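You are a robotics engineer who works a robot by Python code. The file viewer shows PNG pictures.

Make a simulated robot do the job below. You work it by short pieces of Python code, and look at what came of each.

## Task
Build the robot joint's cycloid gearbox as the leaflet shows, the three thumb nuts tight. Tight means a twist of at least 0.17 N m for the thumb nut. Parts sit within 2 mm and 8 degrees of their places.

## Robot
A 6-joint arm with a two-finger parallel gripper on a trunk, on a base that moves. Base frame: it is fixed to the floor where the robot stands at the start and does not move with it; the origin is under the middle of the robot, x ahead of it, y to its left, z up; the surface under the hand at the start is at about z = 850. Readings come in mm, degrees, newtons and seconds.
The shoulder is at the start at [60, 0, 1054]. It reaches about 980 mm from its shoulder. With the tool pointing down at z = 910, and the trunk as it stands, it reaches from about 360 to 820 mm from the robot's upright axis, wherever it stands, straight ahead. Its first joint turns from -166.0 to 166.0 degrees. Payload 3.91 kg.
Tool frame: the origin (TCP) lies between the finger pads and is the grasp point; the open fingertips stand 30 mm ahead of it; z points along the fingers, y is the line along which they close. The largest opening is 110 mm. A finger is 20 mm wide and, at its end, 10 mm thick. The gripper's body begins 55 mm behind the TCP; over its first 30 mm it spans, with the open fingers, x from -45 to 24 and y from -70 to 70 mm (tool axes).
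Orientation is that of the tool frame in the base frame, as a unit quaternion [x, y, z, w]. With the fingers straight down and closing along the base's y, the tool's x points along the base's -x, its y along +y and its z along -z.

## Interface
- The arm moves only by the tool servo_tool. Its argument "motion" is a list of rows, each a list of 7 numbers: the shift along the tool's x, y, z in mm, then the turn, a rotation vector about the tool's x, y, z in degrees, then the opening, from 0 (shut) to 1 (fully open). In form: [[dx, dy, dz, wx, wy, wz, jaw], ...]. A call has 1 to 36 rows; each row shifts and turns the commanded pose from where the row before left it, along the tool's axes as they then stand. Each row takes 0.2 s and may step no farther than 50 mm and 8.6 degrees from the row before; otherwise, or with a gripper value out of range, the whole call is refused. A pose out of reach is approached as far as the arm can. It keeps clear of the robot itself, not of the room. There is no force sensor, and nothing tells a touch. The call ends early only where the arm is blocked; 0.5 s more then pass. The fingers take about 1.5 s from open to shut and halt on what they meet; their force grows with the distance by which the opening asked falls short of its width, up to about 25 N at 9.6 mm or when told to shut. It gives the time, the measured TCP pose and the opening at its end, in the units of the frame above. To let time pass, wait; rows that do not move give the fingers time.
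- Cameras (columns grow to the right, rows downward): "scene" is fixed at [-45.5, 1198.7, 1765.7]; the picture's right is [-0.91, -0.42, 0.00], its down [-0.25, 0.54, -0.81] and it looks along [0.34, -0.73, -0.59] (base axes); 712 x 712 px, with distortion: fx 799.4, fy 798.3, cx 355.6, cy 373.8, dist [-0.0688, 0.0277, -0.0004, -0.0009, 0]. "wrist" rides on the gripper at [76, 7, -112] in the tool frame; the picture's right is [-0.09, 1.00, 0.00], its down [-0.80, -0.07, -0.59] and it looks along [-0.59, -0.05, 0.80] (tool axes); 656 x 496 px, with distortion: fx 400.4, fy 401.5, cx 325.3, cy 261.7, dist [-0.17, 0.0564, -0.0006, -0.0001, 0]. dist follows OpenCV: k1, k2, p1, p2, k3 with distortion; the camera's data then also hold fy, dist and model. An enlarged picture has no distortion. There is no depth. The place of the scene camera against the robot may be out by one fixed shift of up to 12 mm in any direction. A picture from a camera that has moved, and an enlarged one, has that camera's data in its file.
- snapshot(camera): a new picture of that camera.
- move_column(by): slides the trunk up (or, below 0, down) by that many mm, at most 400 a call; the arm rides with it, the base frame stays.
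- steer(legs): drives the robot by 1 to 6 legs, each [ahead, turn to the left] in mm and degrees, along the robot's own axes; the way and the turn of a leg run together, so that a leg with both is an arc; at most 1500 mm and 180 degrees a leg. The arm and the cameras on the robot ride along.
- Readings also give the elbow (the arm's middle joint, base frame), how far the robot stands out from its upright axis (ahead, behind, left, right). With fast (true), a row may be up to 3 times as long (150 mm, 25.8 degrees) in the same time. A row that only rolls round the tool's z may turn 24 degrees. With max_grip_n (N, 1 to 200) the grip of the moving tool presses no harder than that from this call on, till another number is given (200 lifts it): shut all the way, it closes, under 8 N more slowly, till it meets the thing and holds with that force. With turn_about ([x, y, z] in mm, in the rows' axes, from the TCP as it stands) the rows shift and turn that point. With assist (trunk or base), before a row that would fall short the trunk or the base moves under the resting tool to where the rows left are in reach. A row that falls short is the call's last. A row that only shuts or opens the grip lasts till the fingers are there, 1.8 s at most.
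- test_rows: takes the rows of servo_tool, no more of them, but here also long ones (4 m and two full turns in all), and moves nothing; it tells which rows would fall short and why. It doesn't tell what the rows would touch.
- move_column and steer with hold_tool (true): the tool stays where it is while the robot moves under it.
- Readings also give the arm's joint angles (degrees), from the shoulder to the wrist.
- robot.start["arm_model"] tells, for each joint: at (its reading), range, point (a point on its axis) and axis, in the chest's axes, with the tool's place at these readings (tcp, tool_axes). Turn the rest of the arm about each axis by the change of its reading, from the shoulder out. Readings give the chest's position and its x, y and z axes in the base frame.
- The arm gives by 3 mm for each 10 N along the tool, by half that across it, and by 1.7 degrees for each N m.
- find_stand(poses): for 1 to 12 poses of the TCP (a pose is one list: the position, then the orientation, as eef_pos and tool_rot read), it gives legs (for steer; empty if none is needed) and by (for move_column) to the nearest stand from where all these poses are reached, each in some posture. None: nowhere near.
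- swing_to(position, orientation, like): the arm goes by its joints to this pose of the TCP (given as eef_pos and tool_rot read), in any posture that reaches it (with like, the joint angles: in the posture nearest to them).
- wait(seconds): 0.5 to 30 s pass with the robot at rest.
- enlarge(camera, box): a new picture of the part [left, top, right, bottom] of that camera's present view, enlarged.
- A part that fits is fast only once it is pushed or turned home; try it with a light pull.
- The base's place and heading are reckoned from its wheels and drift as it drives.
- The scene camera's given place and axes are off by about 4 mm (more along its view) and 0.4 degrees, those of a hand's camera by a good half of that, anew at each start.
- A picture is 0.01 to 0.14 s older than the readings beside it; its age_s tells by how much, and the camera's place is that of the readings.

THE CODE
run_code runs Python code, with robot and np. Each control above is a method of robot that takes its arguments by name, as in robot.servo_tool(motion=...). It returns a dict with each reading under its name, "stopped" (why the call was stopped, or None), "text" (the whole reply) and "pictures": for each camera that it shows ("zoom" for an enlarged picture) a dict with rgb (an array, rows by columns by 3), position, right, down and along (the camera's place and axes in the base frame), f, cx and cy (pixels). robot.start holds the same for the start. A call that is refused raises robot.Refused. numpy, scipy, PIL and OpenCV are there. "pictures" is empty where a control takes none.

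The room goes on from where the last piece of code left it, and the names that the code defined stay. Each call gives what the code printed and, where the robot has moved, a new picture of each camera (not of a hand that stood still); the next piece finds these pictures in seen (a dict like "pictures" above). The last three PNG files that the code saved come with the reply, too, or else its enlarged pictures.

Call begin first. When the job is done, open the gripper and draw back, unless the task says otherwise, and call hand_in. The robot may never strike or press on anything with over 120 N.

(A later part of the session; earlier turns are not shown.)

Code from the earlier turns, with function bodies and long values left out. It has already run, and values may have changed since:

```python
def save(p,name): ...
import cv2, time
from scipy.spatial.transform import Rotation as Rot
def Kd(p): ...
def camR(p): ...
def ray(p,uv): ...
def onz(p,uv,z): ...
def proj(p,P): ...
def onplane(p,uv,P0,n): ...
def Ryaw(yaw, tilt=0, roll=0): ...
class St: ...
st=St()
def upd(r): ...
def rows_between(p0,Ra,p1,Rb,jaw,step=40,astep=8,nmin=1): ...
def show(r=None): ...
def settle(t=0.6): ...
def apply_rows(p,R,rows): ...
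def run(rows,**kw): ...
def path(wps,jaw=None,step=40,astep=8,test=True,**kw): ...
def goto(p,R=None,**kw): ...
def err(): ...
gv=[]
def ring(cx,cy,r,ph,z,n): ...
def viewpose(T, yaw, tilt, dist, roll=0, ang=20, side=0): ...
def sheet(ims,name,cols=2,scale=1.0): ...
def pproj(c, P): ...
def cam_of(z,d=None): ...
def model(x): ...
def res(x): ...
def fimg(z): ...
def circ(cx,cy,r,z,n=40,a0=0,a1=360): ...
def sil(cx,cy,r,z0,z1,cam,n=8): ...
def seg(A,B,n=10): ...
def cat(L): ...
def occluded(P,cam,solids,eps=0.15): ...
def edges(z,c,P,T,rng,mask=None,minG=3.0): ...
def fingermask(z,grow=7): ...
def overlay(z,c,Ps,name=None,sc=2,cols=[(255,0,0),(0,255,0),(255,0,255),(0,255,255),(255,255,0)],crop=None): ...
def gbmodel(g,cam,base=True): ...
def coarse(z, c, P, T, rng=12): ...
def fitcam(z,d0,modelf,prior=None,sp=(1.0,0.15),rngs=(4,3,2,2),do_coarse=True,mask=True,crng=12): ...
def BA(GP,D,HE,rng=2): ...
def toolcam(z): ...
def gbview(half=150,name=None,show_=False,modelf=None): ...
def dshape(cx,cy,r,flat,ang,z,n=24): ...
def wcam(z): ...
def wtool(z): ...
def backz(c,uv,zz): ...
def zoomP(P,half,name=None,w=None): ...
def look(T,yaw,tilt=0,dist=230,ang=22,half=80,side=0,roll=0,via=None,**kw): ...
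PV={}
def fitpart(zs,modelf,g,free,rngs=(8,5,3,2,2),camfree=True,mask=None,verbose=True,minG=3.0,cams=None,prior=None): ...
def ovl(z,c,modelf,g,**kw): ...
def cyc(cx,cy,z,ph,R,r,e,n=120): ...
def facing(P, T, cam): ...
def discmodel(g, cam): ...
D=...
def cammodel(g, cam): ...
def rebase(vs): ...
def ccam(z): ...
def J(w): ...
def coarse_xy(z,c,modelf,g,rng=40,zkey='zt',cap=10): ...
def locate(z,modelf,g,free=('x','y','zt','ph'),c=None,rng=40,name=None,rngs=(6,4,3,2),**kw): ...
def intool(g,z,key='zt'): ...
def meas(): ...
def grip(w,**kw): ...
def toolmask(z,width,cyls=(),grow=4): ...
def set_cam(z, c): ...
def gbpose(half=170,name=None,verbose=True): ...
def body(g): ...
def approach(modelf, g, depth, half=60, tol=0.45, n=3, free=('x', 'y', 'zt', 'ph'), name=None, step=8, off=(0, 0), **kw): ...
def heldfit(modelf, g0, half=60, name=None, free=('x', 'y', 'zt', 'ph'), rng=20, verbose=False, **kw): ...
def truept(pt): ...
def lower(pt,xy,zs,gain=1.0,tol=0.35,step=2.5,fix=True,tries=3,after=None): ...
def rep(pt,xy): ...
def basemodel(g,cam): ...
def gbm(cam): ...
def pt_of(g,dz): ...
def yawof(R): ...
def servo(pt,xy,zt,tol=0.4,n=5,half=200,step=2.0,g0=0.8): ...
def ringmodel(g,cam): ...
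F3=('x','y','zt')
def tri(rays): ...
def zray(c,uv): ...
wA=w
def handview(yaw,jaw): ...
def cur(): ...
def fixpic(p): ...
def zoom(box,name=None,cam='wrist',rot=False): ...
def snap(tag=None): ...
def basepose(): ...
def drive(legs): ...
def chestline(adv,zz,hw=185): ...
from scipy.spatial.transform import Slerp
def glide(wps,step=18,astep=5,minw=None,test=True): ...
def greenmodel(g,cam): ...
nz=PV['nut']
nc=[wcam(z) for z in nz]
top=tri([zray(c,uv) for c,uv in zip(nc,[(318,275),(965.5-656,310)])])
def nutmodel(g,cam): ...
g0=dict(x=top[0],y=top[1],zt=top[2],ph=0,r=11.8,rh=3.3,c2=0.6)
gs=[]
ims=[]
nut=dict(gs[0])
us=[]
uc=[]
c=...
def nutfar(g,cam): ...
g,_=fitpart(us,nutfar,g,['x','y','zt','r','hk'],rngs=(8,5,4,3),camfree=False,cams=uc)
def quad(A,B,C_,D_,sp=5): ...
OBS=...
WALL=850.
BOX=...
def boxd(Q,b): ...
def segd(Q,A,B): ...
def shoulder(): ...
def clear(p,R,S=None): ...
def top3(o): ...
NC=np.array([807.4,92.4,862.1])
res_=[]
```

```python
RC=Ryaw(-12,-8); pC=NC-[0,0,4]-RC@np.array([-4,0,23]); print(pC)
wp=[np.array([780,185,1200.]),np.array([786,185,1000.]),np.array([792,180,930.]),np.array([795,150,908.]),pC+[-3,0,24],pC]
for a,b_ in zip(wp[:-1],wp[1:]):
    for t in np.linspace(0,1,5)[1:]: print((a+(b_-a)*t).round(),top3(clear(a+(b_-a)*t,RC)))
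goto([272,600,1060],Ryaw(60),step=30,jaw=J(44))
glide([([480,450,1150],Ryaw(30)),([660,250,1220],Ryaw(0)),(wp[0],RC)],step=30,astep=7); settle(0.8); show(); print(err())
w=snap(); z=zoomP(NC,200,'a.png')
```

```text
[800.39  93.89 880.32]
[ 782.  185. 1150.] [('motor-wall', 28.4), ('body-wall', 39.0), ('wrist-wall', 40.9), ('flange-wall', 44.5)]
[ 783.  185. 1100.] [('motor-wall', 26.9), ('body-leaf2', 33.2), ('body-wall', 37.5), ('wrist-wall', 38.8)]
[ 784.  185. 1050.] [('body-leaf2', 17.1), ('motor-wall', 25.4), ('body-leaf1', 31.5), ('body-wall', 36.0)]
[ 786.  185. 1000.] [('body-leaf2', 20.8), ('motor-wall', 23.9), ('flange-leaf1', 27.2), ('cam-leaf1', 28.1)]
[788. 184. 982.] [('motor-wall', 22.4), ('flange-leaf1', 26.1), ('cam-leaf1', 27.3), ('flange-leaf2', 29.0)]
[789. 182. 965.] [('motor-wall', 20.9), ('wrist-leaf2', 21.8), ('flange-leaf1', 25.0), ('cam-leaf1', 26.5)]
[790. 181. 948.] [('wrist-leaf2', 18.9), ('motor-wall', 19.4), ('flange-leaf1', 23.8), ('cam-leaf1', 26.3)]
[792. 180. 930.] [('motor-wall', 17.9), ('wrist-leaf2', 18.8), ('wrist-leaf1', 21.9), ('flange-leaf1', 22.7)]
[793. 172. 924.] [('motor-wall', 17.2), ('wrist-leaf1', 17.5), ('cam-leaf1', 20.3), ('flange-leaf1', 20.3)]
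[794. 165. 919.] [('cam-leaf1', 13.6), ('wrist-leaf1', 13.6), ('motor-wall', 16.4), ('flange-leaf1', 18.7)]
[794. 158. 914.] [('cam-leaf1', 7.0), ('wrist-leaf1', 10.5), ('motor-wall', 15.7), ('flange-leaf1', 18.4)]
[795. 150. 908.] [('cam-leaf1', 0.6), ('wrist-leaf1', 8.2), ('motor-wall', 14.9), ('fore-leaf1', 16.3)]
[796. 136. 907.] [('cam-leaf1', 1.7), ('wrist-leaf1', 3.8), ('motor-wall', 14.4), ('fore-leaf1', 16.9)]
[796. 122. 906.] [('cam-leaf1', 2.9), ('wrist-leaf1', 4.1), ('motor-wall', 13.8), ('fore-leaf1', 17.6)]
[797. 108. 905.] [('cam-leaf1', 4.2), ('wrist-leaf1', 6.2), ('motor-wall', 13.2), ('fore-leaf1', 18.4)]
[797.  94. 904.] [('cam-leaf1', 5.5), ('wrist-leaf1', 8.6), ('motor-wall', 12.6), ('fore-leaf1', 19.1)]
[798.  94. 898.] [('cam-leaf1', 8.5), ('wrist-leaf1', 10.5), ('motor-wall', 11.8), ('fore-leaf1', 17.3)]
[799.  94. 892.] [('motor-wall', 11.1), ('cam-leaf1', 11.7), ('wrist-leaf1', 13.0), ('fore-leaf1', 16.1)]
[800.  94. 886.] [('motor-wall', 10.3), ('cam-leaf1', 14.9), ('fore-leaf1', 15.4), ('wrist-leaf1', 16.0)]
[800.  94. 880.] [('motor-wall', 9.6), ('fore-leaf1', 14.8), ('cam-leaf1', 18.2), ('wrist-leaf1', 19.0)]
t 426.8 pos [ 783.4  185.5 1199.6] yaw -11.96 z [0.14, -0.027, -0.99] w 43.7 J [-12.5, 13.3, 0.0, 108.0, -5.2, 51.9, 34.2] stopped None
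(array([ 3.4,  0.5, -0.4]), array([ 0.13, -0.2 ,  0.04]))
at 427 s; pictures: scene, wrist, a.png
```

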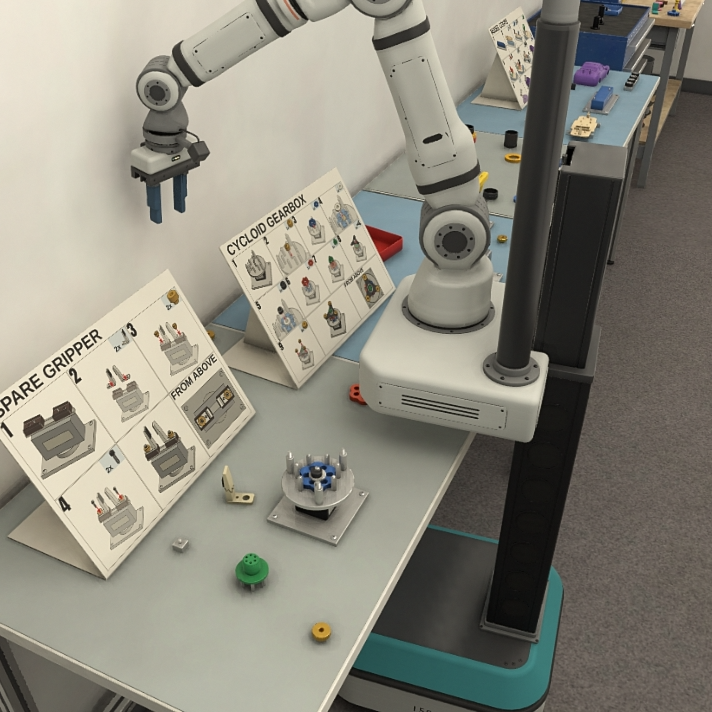

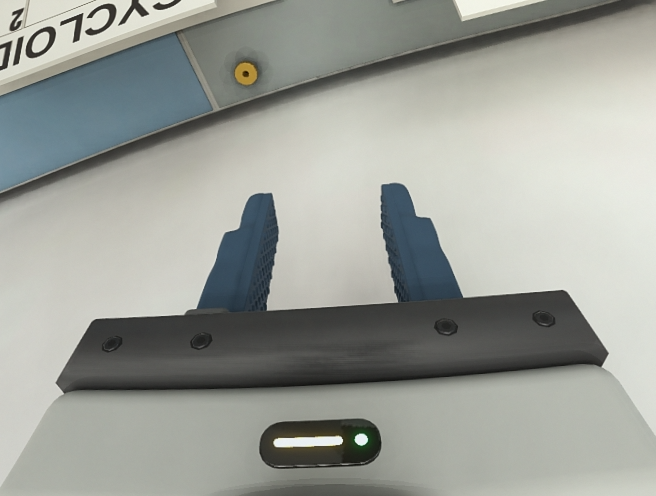

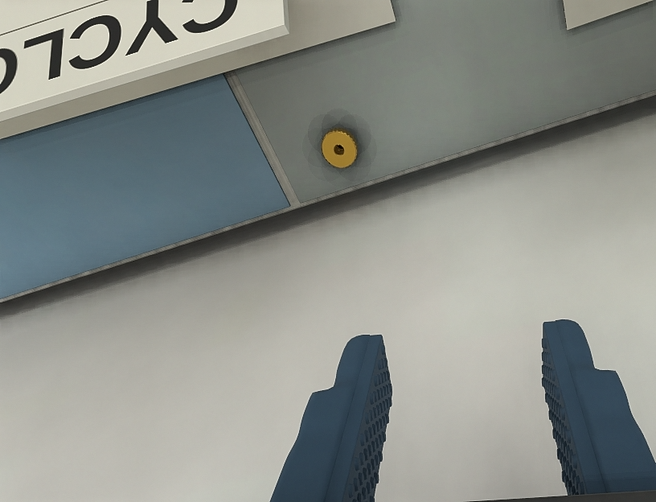

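```python
cc_=ccam(z); c=wcam(z)
for c_ in (cc_,c): print('nut',backz(c_,(340,150),862),'edge',backz(c_,[(0,301),(300,206),(655,95)],848).round(1).tolist(),'flap',backz(c_,[(395,22),(567,29)],850).round(1).tolist())
zz=zoom([120,0,560,110]); zz.update({k:w[k] for k in ('tcp','R','cp','cR','J')}); save(zz,'a.png')
cA=wcam(wA); 
def fullray(w_,uv):
    c=wcam(w_); ww=dict(w_); ww['position']=c[0]; ww['right'],ww['down'],ww['along']=c[1].T; return c[0],ray(ww,uv)[0]
print('leaf1 top corner',tri([fullray(wA,(297,140)),zray(c,(288,33))]), backz(c,[(288,33),(285,24),(0,122)],1112))
o,v=fullray(w,(463,20)); print('leaf2 corner',o+v*(1112-o[2])/v[2])
```

```text
nut [802.52  90.6  862.  ] edge [[834.8, -254.6, 848.0], [835.4, 38.9, 848.0], [836.8, 313.1, 848.0]] flap [[744.4, 154.4, 850.0], [780.3, 260.1, 850.0]]
nut [806.85  90.68 862.  ] edge [[839.1, -253.2, 848.0], [839.8, 39.1, 848.0], [841.3, 313.1, 848.0]] flap [[748.8, 154.4, 850.0], [784.6, 260.0, 850.0]]
leaf1 top corner [ 708.35  155.99 1101.39] [[ 707.93  157.04 1112.  ]
 [ 705.85  157.26 1112.  ]
 [ 703.09   63.51 1112.  ]]
leaf2 corner [ 744.39  260.52 1112.  ]
at 427 s; pictures: a.png
```

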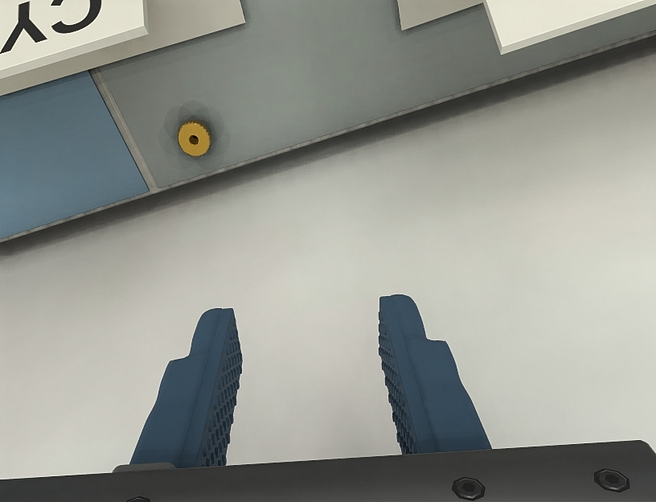

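```python
st.cp,st.cR=wtool(w); NC=np.array([806.9,90.7,862.1]); WALL=848.8
OBS={'leaf1':quad((580,166,850),(567,-100,850),(696,-105,1113),(709,159,1113)),
     'strut':quad((640,81,850),(735,74,850),(690,77,1075),(689,77,1075)),
     'leaf2':quad((598,258,850),(598,450,850),(747,450,1113),(747,258,1113))}
for y,zt in [(185,930),(185,898),(165,898),(150,898),(130,898),(110,898),(93,898)]:
    best=[]
    for x in range(788,812,3):
        for yaw in (-12,-18,-24,-30):
            for tilt in (4,6,8,10):
                o=clear(np.array([x,y,zt],float),Ryaw(yaw,-tilt)); best.append((list(o.values())[0],x,yaw,tilt,top3(o)))
    best.sort(reverse=True); print(y,zt,best[0][1:]); print('   ',best[1][1:4],best[2][1:4],best[3][1:4])
```

```text
185 930 (788, -12, 6, [('motor-wall', 18.7), ('wrist-leaf2', 23.3), ('wrist-wall', 24.2), ('flange-leaf1', 28.0)])
    (788, -18, 6) (791, -12, 8) (788, -12, 8)
185 898 (788, -12, 6, [('fore-leaf1', 18.1), ('motor-wall', 18.7), ('wrist-leaf2', 20.6), ('wrist-wall', 23.4)])
    (788, -12, 4) (788, -18, 4) (788, -18, 6)
165 898 (788, -12, 4, [('cam-leaf1', 16.1), ('motor-wall', 16.7), ('fore-leaf1', 18.4), ('wrist-wall', 19.8)])
    (788, -18, 4) (788, -24, 4) (791, -12, 6)
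150 898 (788, -24, 4, [('motor-wall', 15.6), ('body-wall', 17.5), ('wrist-wall', 18.6), ('fore-leaf1', 19.3)])
    (791, -18, 6) (791, -24, 6) (788, -30, 6)
130 898 (788, -30, 4, [('body-wall', 12.8), ('motor-wall', 15.7), ('wrist-leaf1', 15.9), ('wrist-wall', 18.7)])
    (794, -24, 6) (791, -30, 6) (791, -30, 4)
110 898 (791, -30, 4, [('body-wall', 9.8), ('cam-leaf1', 12.2), ('motor-wall', 12.7), ('wrist-wall', 17.2)])
    (788, -30, 4) (794, -24, 4) (794, -24, 6)
93 898 (791, -30, 6, [('cam-leaf1', 11.0), ('wrist-leaf1', 11.1), ('body-wall', 11.3), ('motor-wall', 14.5)])
    (788, -30, 4) (794, -24, 6) (791, -30, 4)
at 427 s; pictures: none, as the robot has not moved
```

```python
RF=Ryaw(-16,-7.5); pF=NC-[0,0,4]-RF@np.array([-4,0,23]); print(pF)
WP=[(np.array([780,186,1200.]),RC),(np.array([783,186,1000.]),Ryaw(-12,-7)),(np.array([788,186,930.]),Ryaw(-14,-6)),(np.array([789,184,899.]),Ryaw(-16,-5)),(np.array([790,150,899.]),Ryaw(-22,-5)),(np.array([794,115,899.]),Ryaw(-24,-5.5)),(np.array([796,94,899.]),Ryaw(-22,-6)),(pF,RF)]
for (a,Ra),(b_,Rb) in zip(WP[:-1],WP[1:]):
    sl=Slerp([0,1],Rot.from_matrix([Ra,Rb])); L=[clear(a+(b_-a)*t,sl(t).as_matrix()) for t in np.linspace(0,1,9)[1:]]
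    print(b_.round(),top3(min(L,key=lambda o:list(o.values())[0])))
glide([WP[1]],step=14); settle(0.6); show(); print(err())
glide([WP[2]],step=8); settle(0.6); show(); print(err())
w=snap(); z=zoom([0,0,400,302]); z.update({k:w[k] for k in ('tcp','R','cp','cR','J')})
print('edge',backz(ccam(z),[(0,0)],848))
zoom([100,180,360,440],'b.png',cam='scene'); overlay(z,ccam(z),[circ(NC[0],NC[1],11.8,862.1)[0],seg((840,0,848),(840,300,848),60)[0]],'a.png');
```

```text
[800.2   92.62 880.38]
[ 783.  186. 1000.] [('body-leaf2', 14.8), ('motor-wall', 25.2), ('body-leaf1', 27.7), ('cam-leaf1', 33.1)]
[788. 186. 930.] [('motor-wall', 18.4), ('wrist-leaf2', 21.8), ('wrist-wall', 23.8), ('cam-leaf2', 25.1)]
[789. 184. 899.] [('motor-wall', 16.1), ('wrist-wall', 19.4), ('cam-leaf2', 21.1), ('fore-leaf1', 21.8)]
[790. 150. 899.] [('motor-wall', 14.6), ('body-wall', 17.9), ('fore-leaf1', 18.4), ('wrist-leaf1', 18.8)]
[794. 115. 899.] [('cam-leaf1', 7.6), ('motor-wall', 11.9), ('wrist-leaf1', 12.7), ('body-wall', 13.9)]
[796.  94. 899.] [('cam-leaf1', 9.3), ('motor-wall', 10.8), ('body-wall', 12.6), ('wrist-leaf1', 14.1)]
[800.  93. 880.] [('motor-wall', 7.4), ('body-wall', 15.0), ('fore-leaf1', 17.0), ('wrist-wall', 18.4)]
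t 431.5 pos [780.9 185.4 998. ] yaw -11.97 z [0.117, -0.028, -0.993] w 43.7 J [-12.6, 31.9, 0.0, 117.2, -8.7, 25.3, 38.9] stopped None
(array([-2.1, -0.6, -2. ]), array([-0.18,  0.1 ,  0.03]))
t 435.3 pos [784.  184.7 929.1] yaw -14.05 z [0.099, -0.03, -0.995] w 43.7 J [-12.2, 41.1, 0.0, 115.6, -10.8, 18.7, 43.0] stopped None
(array([-4. , -1.3, -0.9]), array([-0.28,  0.14, -0.05]))
edge [670.01  75.01 848.  ]
at 435 s; pictures: scene, wrist, b.png, a.png
```

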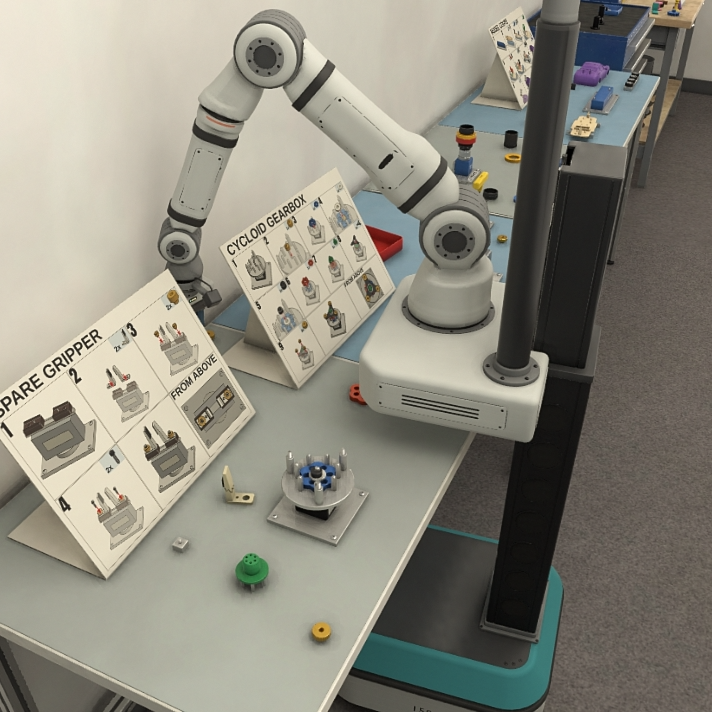

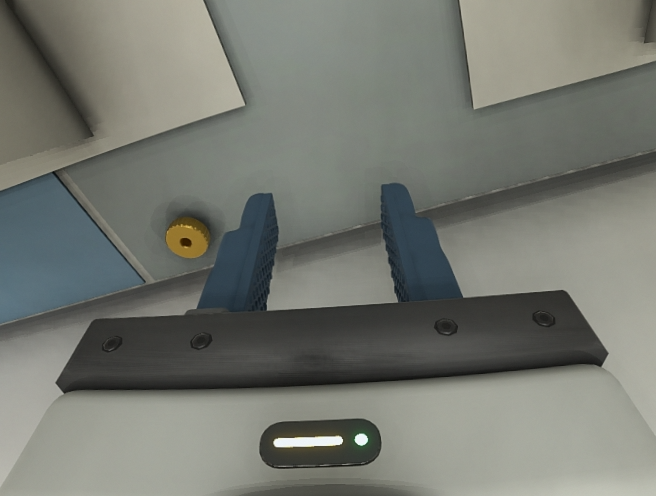

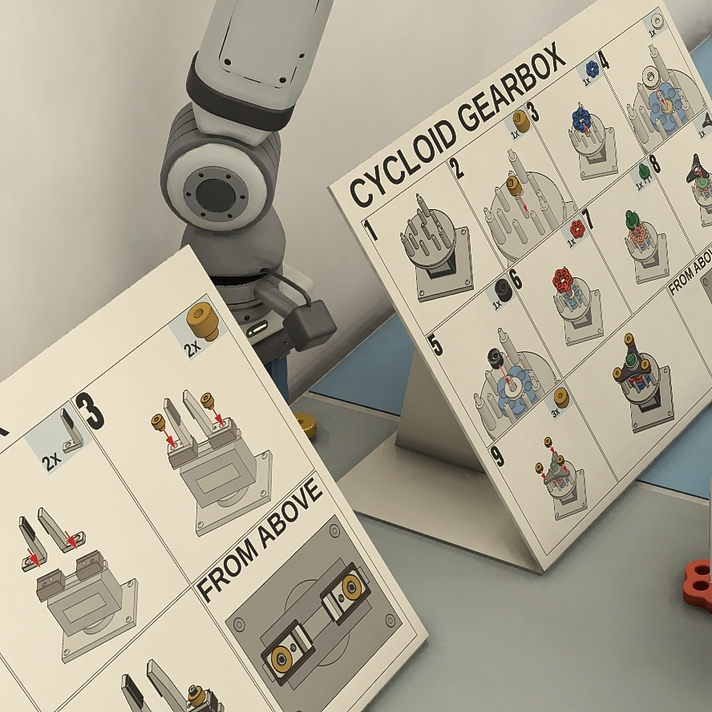

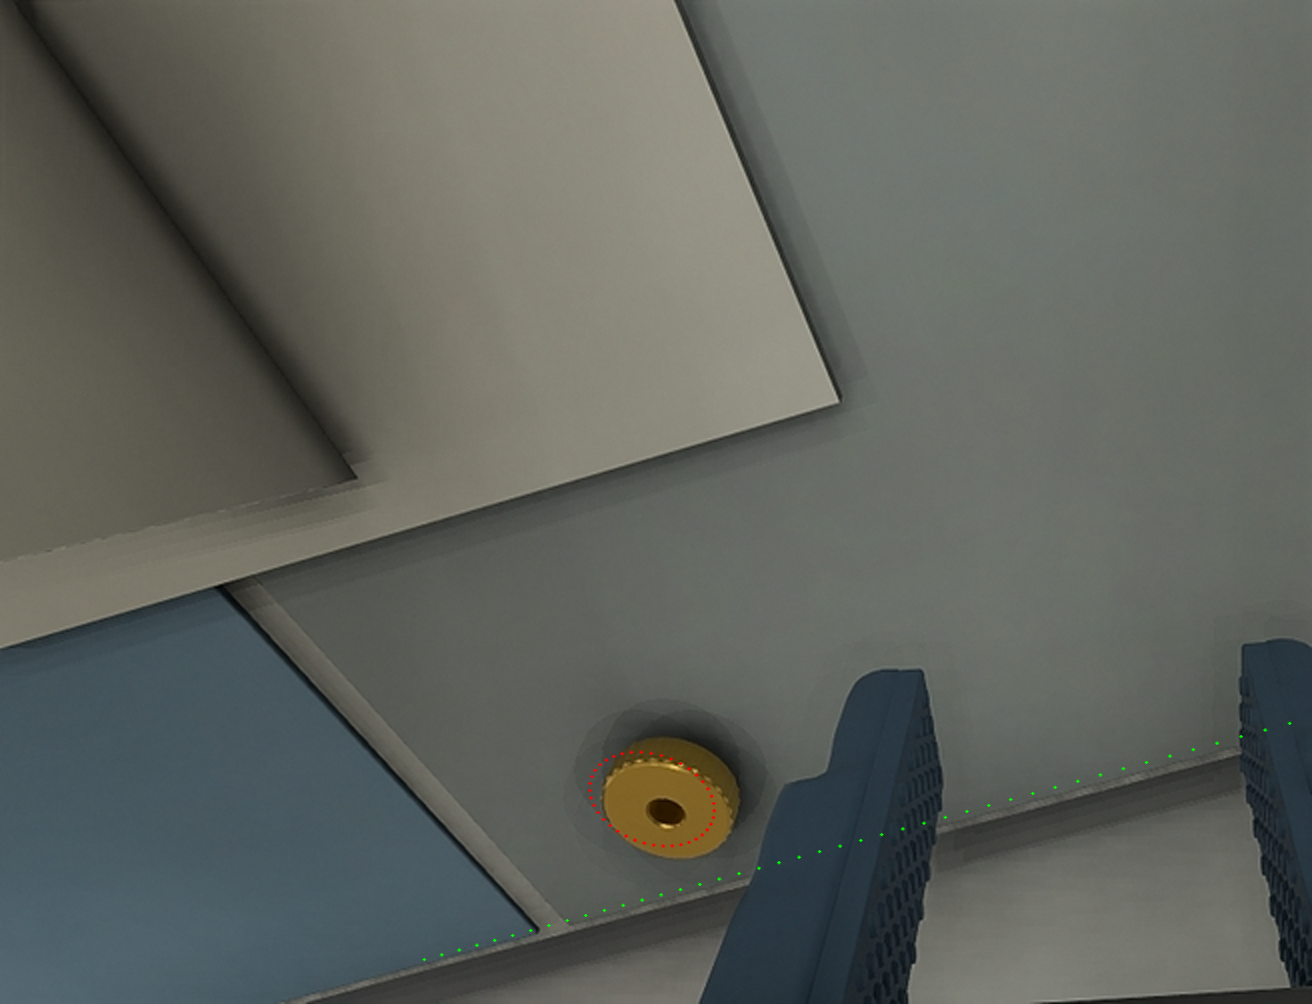

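```python
def resync_nut(name=None):
    snap(); z=zoomP(NC,70); g=dict(nut); c=ccam(z)
    cw=wcam(z); p=backz(c,pproj(cw,NC)[0],862.1); g.update(x=p[0],y=p[1],zt=862.1)
    g=locate(z,nutmodel,g,free=F3,rng=50,verbose=False,name=name); d=NC-np.array([g['x'],g['y'],g['zt']])
    assert np.abs(d).max()<8,d
    st.cp=st.cp+d; print('shift',d,'at',st.cp,'read',cur()[0],top3(clear(st.cp,st.cR)))
resync_nut()
goto(*WP[2],step=2); settle(0.5); resync_nut()
goto([789,184,901],WP[3][1],step=4,astep=1); settle(0.6); resync_nut()
goto([790,160,900],Ryaw(-21,-5),step=4,astep=1); settle(0.6); resync_nut('a.png')
zoom([140,200,340,400],'b.png',cam='scene');
```

```text
shift [-3.42 -1.14 -0.56] at [784.58 184.86 929.44] read [784.  184.7 929.1] [('wrist-leaf2', 21.1), ('motor-wall', 21.8), ('flange-leaf1', 25.3), ('wrist-leaf1', 26.2)]
shift [0.08 0.39 0.5 ] at [788.08 186.39 930.5 ] read [786.4 187.4 930.5] [('motor-wall', 18.3), ('wrist-leaf2', 21.5), ('wrist-wall', 23.7), ('cam-leaf2', 24.8)]
shift [-0.95 -0.35 -0.78] at [788.05 183.65 900.22] read [788.7 184.  899.5] [('motor-wall', 17.0), ('wrist-wall', 20.3), ('cam-leaf2', 21.4), ('fore-leaf1', 21.5)]
shift [ 0.88  0.17 -0.12] at [790.88 160.17 899.88] read [790.9 158.7 899.3] [('motor-wall', 13.7), ('body-wall', 17.8), ('wrist-wall', 17.9), ('fore-leaf1', 19.1)]
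at 441 s; pictures: scene, wrist, a.png, b.png
```

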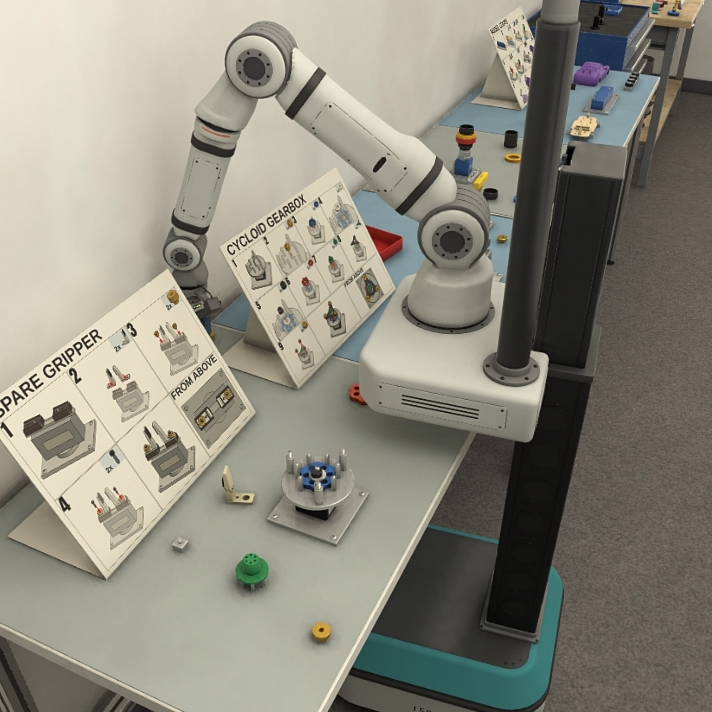

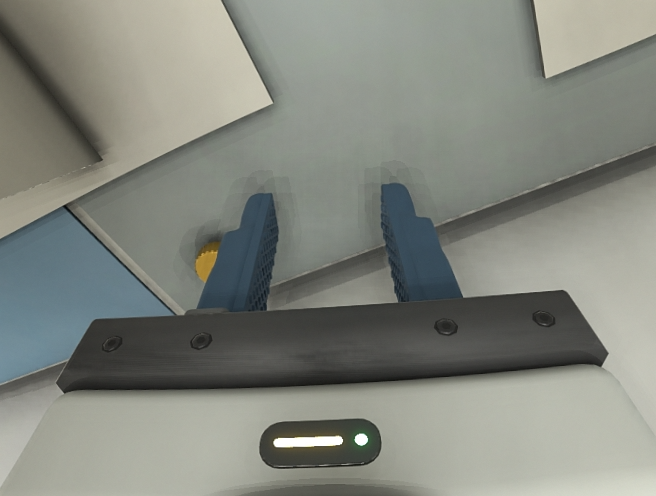

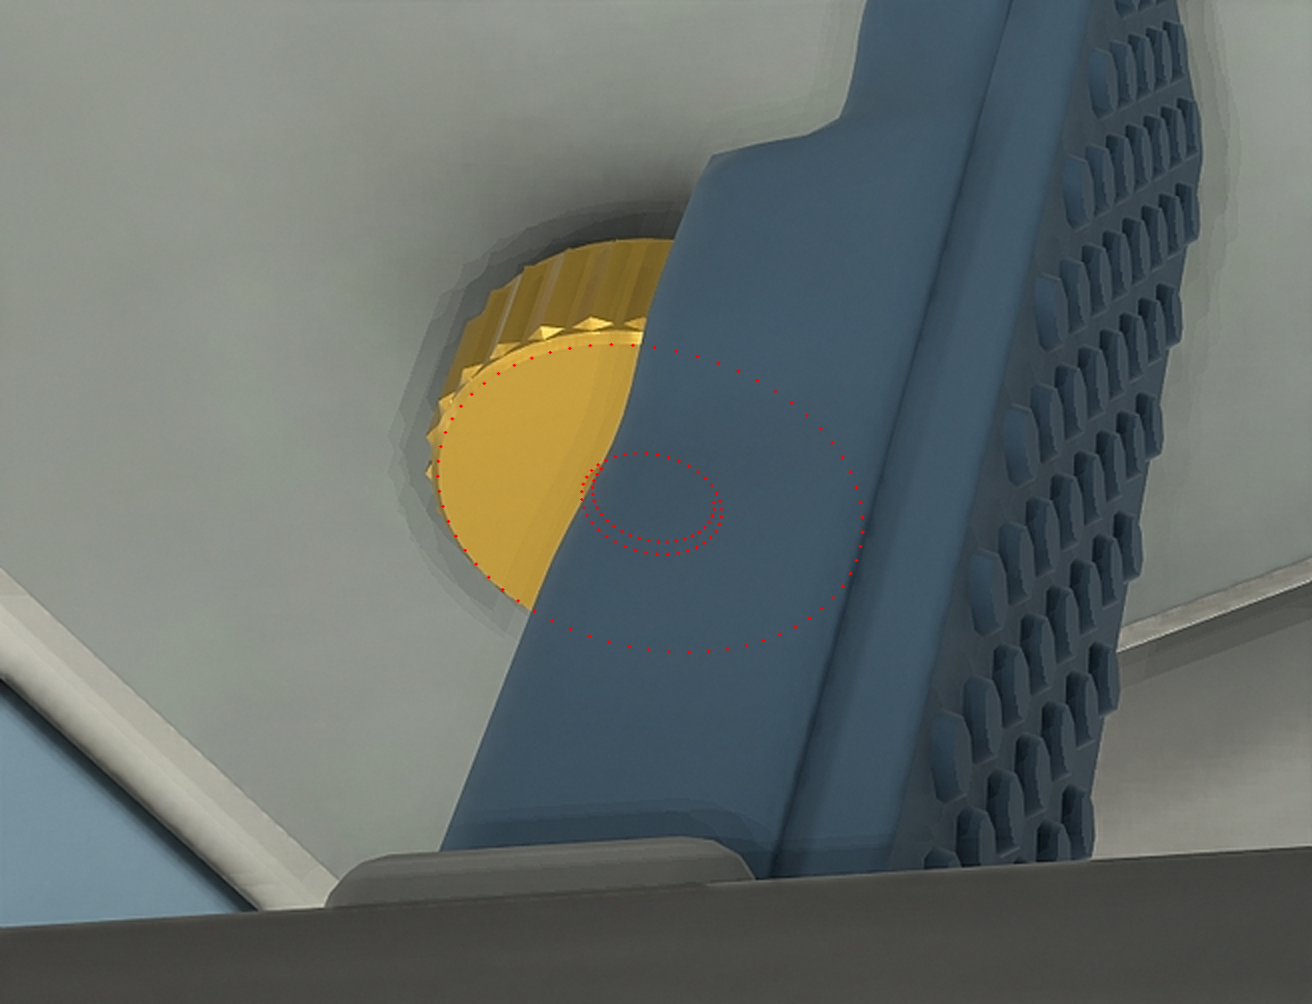

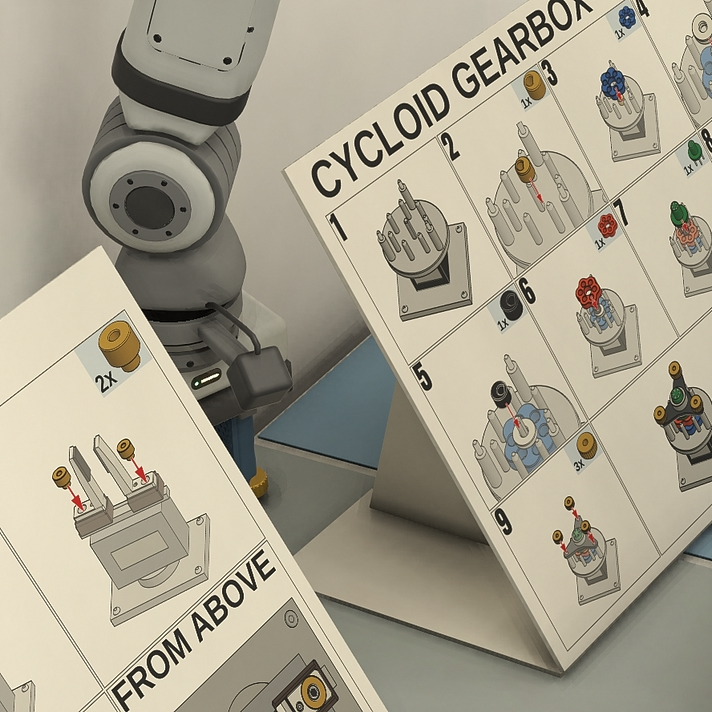

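```python
st.cp=st.cp-[0.4,0.5,0]
goto([793,135,899],Ryaw(-24,-5),step=3,astep=1); settle(0.5); print(st.cp,cur()[0],st.r['stopped'])
goto([794.5,115,899],Ryaw(-24,-5.3),step=3,astep=1); settle(0.5); print(st.cp,cur()[0],st.r['stopped'])
goto([796,94,898.5],Ryaw(-22,-6),step=3,astep=1); settle(0.6); resync_nut('a.png')
zoom([140,200,340,400],'b.png',cam='scene');
```

```text
[793. 135. 899.] [792.1 134.7 899.1] None
[794.5 115.  899. ] [794.9 115.2 899. ] None
shift [ 0.35 -0.57 -1.06] at [796.35  93.43 897.44] read [795.6  94.7 898.3] [('motor-wall', 9.2), ('cam-leaf1', 11.4), ('body-wall', 12.3), ('wrist-leaf1', 16.6)]
at 449 s; pictures: scene, wrist, a.png, b.png
```

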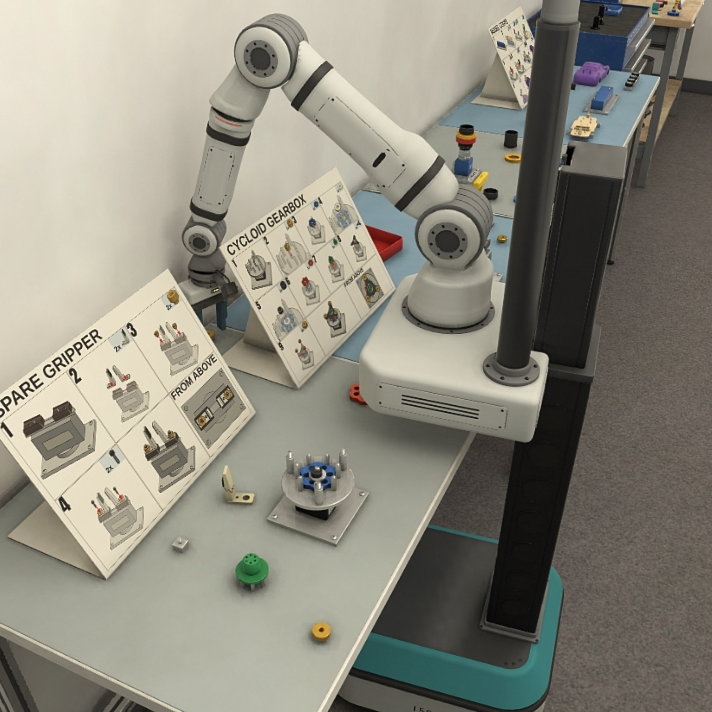

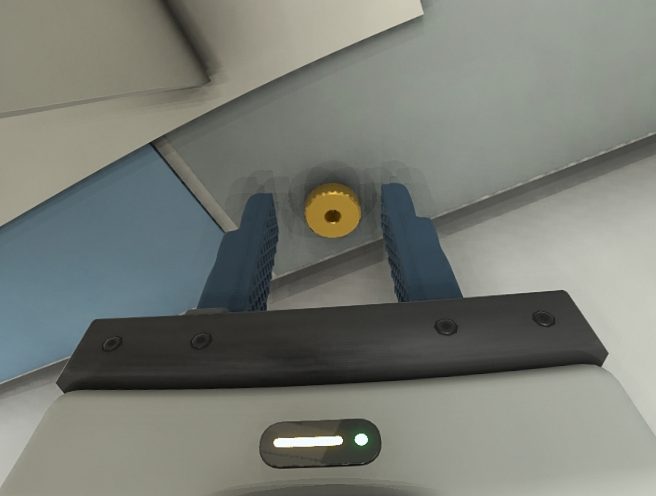

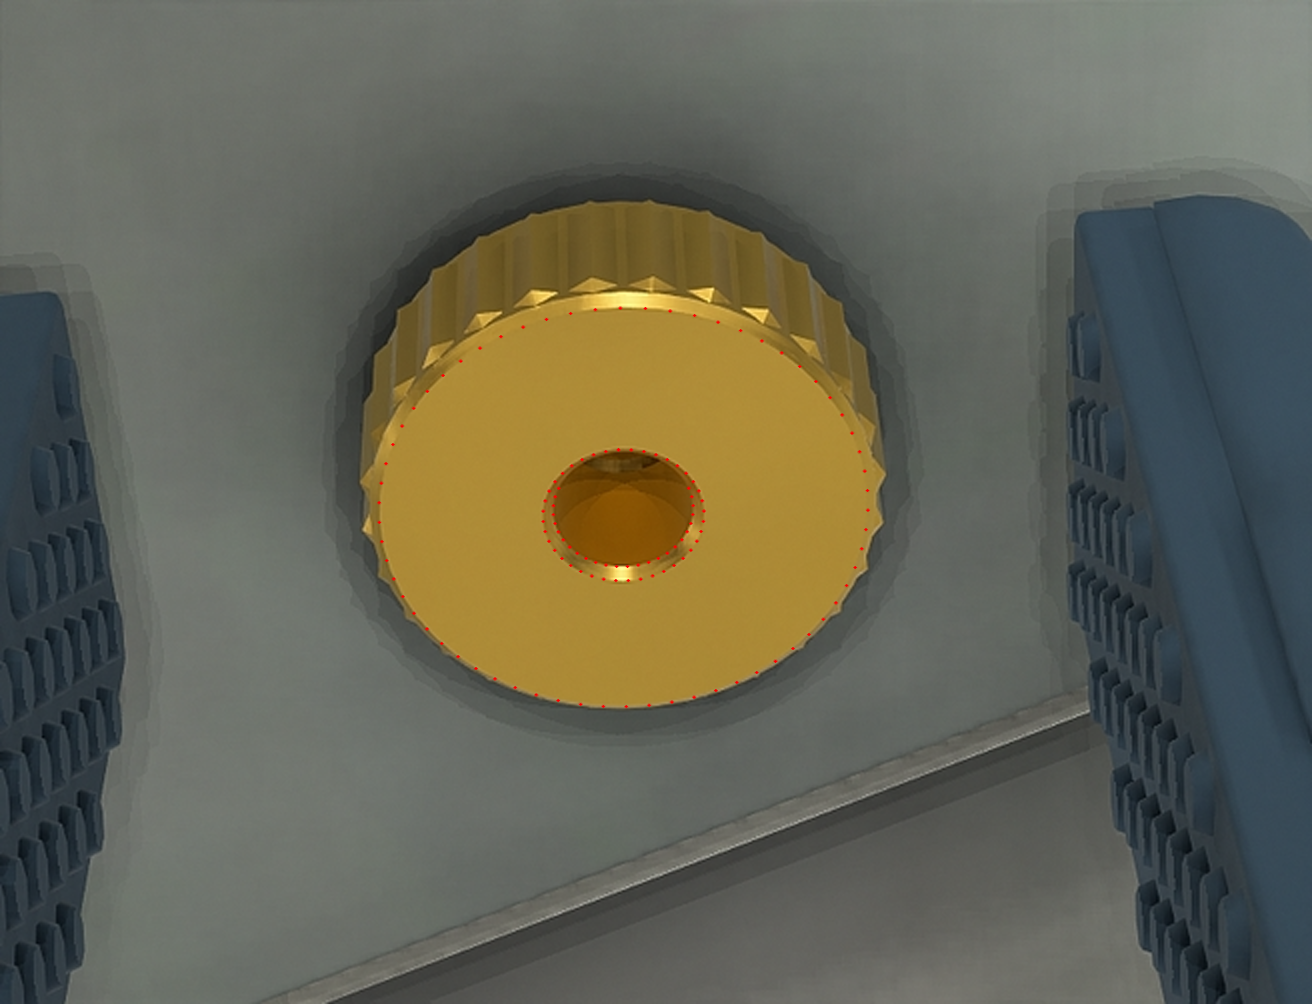

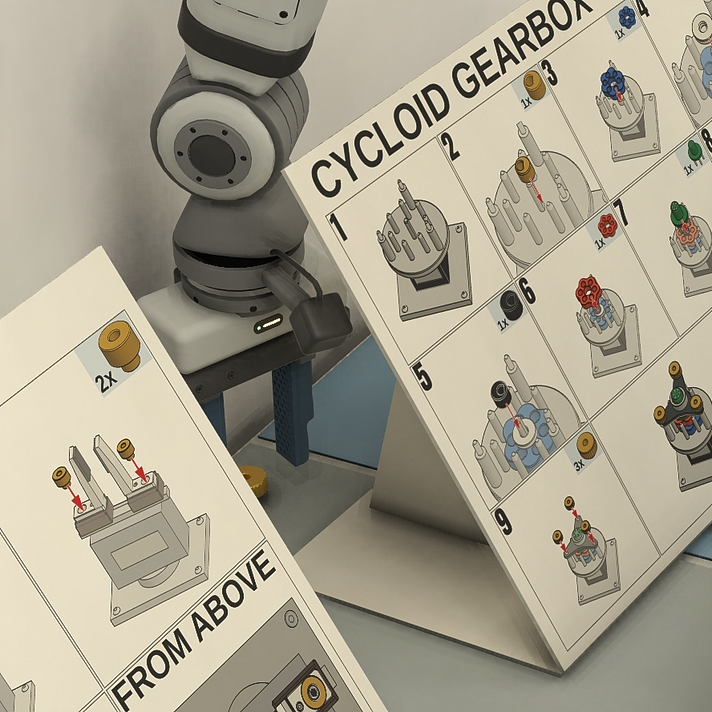

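```python
RF=Ryaw(-16,-8); pF=NC-[0,0,4]-RF@np.array([-4,0,25.3]); print(pF,top3(clear(pF,RF)))
goto(pF+[-0.5,0,3],RF,step=2.5,astep=1); settle(0.6); resync_nut()
goto(pF,RF,step=1.5); settle(0.6); resync_nut()
print(st.cR.T@(NC-[0,0,4]-st.cp))
grip(0); settle(0.8); show()
goto(st.cp+[-1,0,6],step=1.5); settle(0.6); show()
snap(); z=zoomP(NC+[0,0,6],70,'a.png')
```

```text
[799.71  92.76 882.6 ] [('motor-wall', 8.4), ('fore-leaf1', 15.5), ('body-wall', 15.9), ('wrist-leaf1', 15.9)]
shift [0.67 0.26 0.83] at [799.88  93.02 886.42] read [798.8  93.3 887.5] [('motor-wall', 8.2), ('wrist-leaf1', 14.8), ('cam-leaf1', 15.1), ('body-wall', 15.7)]
shift [-0.41  0.68  0.64] at [799.3   93.44 883.23] read [799.   94.3 884.1] [('motor-wall', 8.8), ('wrist-leaf1', 15.3), ('fore-leaf1', 15.3), ('cam-leaf1', 16.0)]
[-4.49 -0.54 26.01]
t 454.4 pos [799.2  94.3 883.8] yaw -16.14 z [0.129, -0.04, -0.991] w 23.3 J [-1.3, 46.5, 0.0, 116.5, -18.5, 10.6, 42.2] stopped None
t 456.3 pos [796.2  93.8 889.6] yaw -16.14 z [0.129, -0.04, -0.991] w 23.3 J [-1.3, 45.5, 0.0, 117.0, -17.8, 11.0, 41.5] stopped None
at 456 s; pictures: scene, wrist, a.png
```

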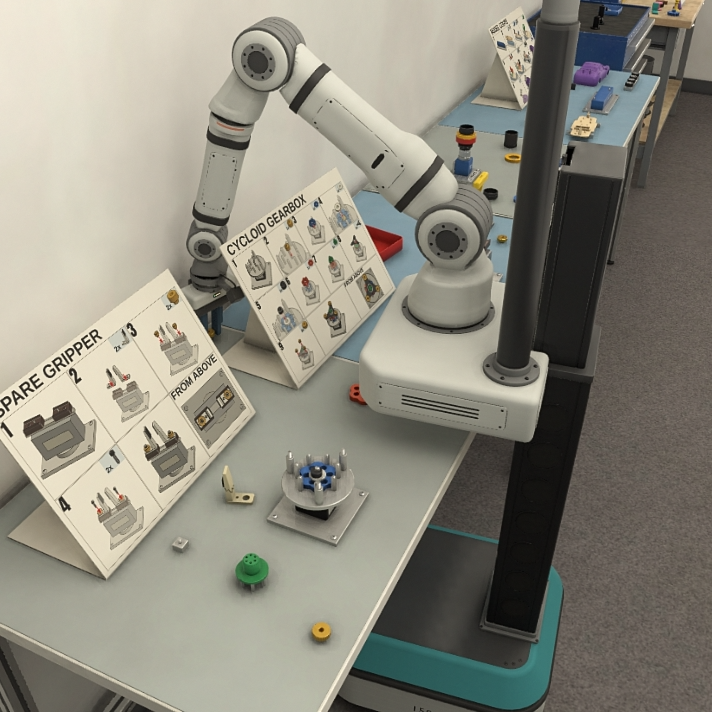

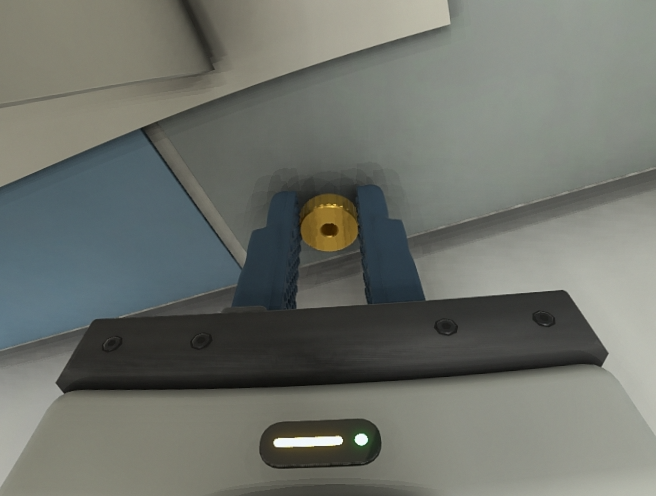

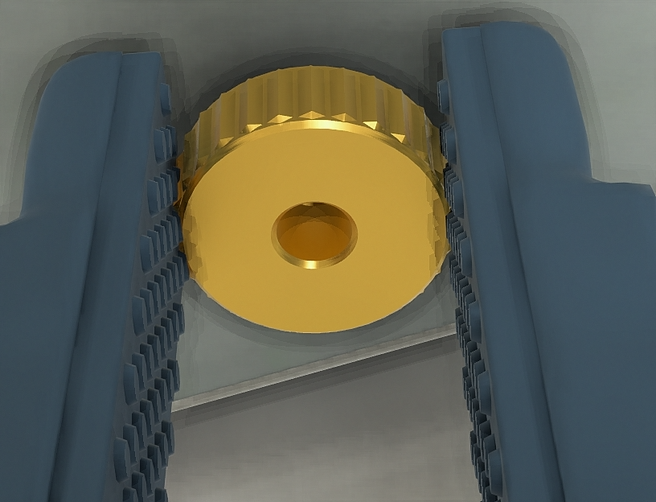

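```python
path([([796,96,892],Ryaw(-22,-6)),([794,115,892],Ryaw(-24,-5.3)),([792,135,892],Ryaw(-24,-5)),([790,160,894],Ryaw(-21,-5)),([788,184,899],Ryaw(-16,-5))],step=3.5,astep=1); settle(0.5); print(st.cp,cur()[0],st.r['width'])
assert st.r['width']>20
glide([([786,186,930.],Ryaw(-14,-6)),([781,186,1000.],Ryaw(-12,-7))],step=8,minw=20); print(st.cp,cur()[0])
glide([([777,184,1200.],RC)],step=12,minw=20); print(st.cp,cur()[0])
glide([([660,280,1215],Ryaw(10,-8)),([470,490,1100],Ryaw(50,-8)),([310,545,980],Ryaw(70,-8))],minw=20)
goto([310,545,900],step=10); settle(0.6); show(); print(err())
```

```text
[788. 184. 899.] [785.9 182.8 899.8] 23.3
[ 781.  186. 1000.] [ 779.2  185.6 1000.4]
[ 777.  184. 1200.] [ 776.1  186.7 1200.5]
t 485.3 pos [310.4 546.5 900.8] yaw 69.84 z [0.044, 0.128, -0.991] w 23.3 J [-85.1, 45.7, 0.0, 112.9, -10.5, 14.3, 32.0] stopped None
(array([0.4, 1.5, 0.8]), array([-0.14,  0.21, -0.16]))
at 485 s; pictures: scene, wrist
```

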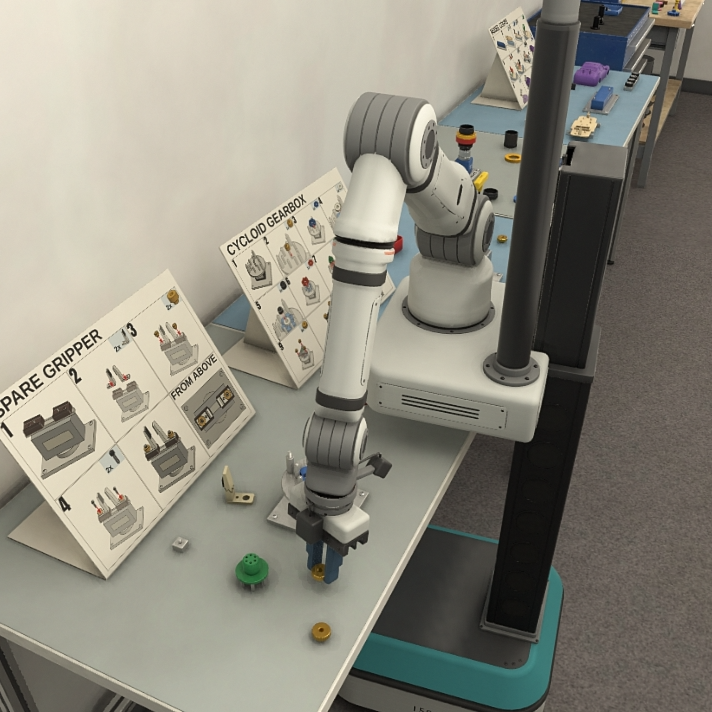

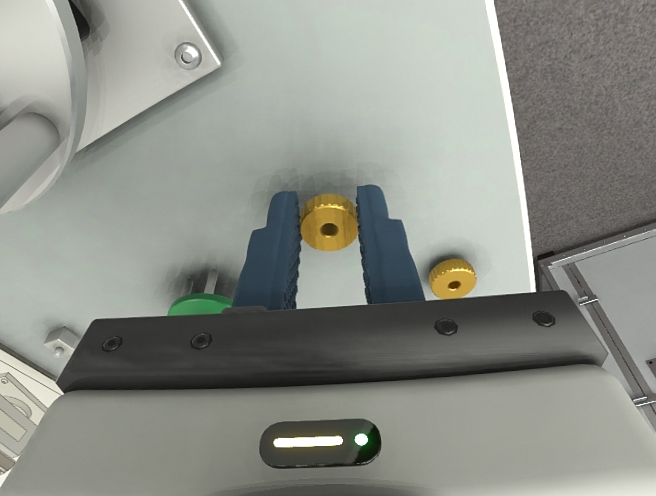

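```python
goto([310,545,886],step=4); goto([310,545,882.6],step=1); settle(0.6); show()
grip(40); settle(0.6); goto([310,545,905],step=6); settle(0.6)
snap(); g=dict(nut); g.update(x=312.5,y=553); z=zoomP([312.5,553,862],70); nutC=locate(z,nutmodel,g,free=F3,c=wcam(z),rng=60,name='a.png')
goto([310,545,1000],step=20); glide([([480,470,1150],Ryaw(50)),([620,300,1250],Ryaw(30))],step=35,astep=8); settle(0.5)
drive([[-257,0]]); drive([[0,-6.9]])
```

```text
t 488.0 pos [311.3 546.2 884.7] yaw 69.85 z [0.042, 0.129, -0.991] w 23.3 J [-85.0, 47.8, 0.0, 112.4, -11.7, 12.8, 33.1] stopped None
{'x': 314.56, 'y': 552.92, 'zt': 863.16} res [0.11] [124] ds 
stopped None
[10.6, 2.7, 6.8] err (array([-5.96,  4.04,  1.8 ]), array([-0.31,  0.27,  0.01])) [11.9, 4.0, 1183.7]
stopped None
[11.1, 4.5, 0.3] err (array([-4.6 ,  7.08,  2.2 ]), array([-0.38,  0.15,  0.03])) [11.7, 4.1, 1181.0]
at 502 s; pictures: scene, wrist, a.png
```

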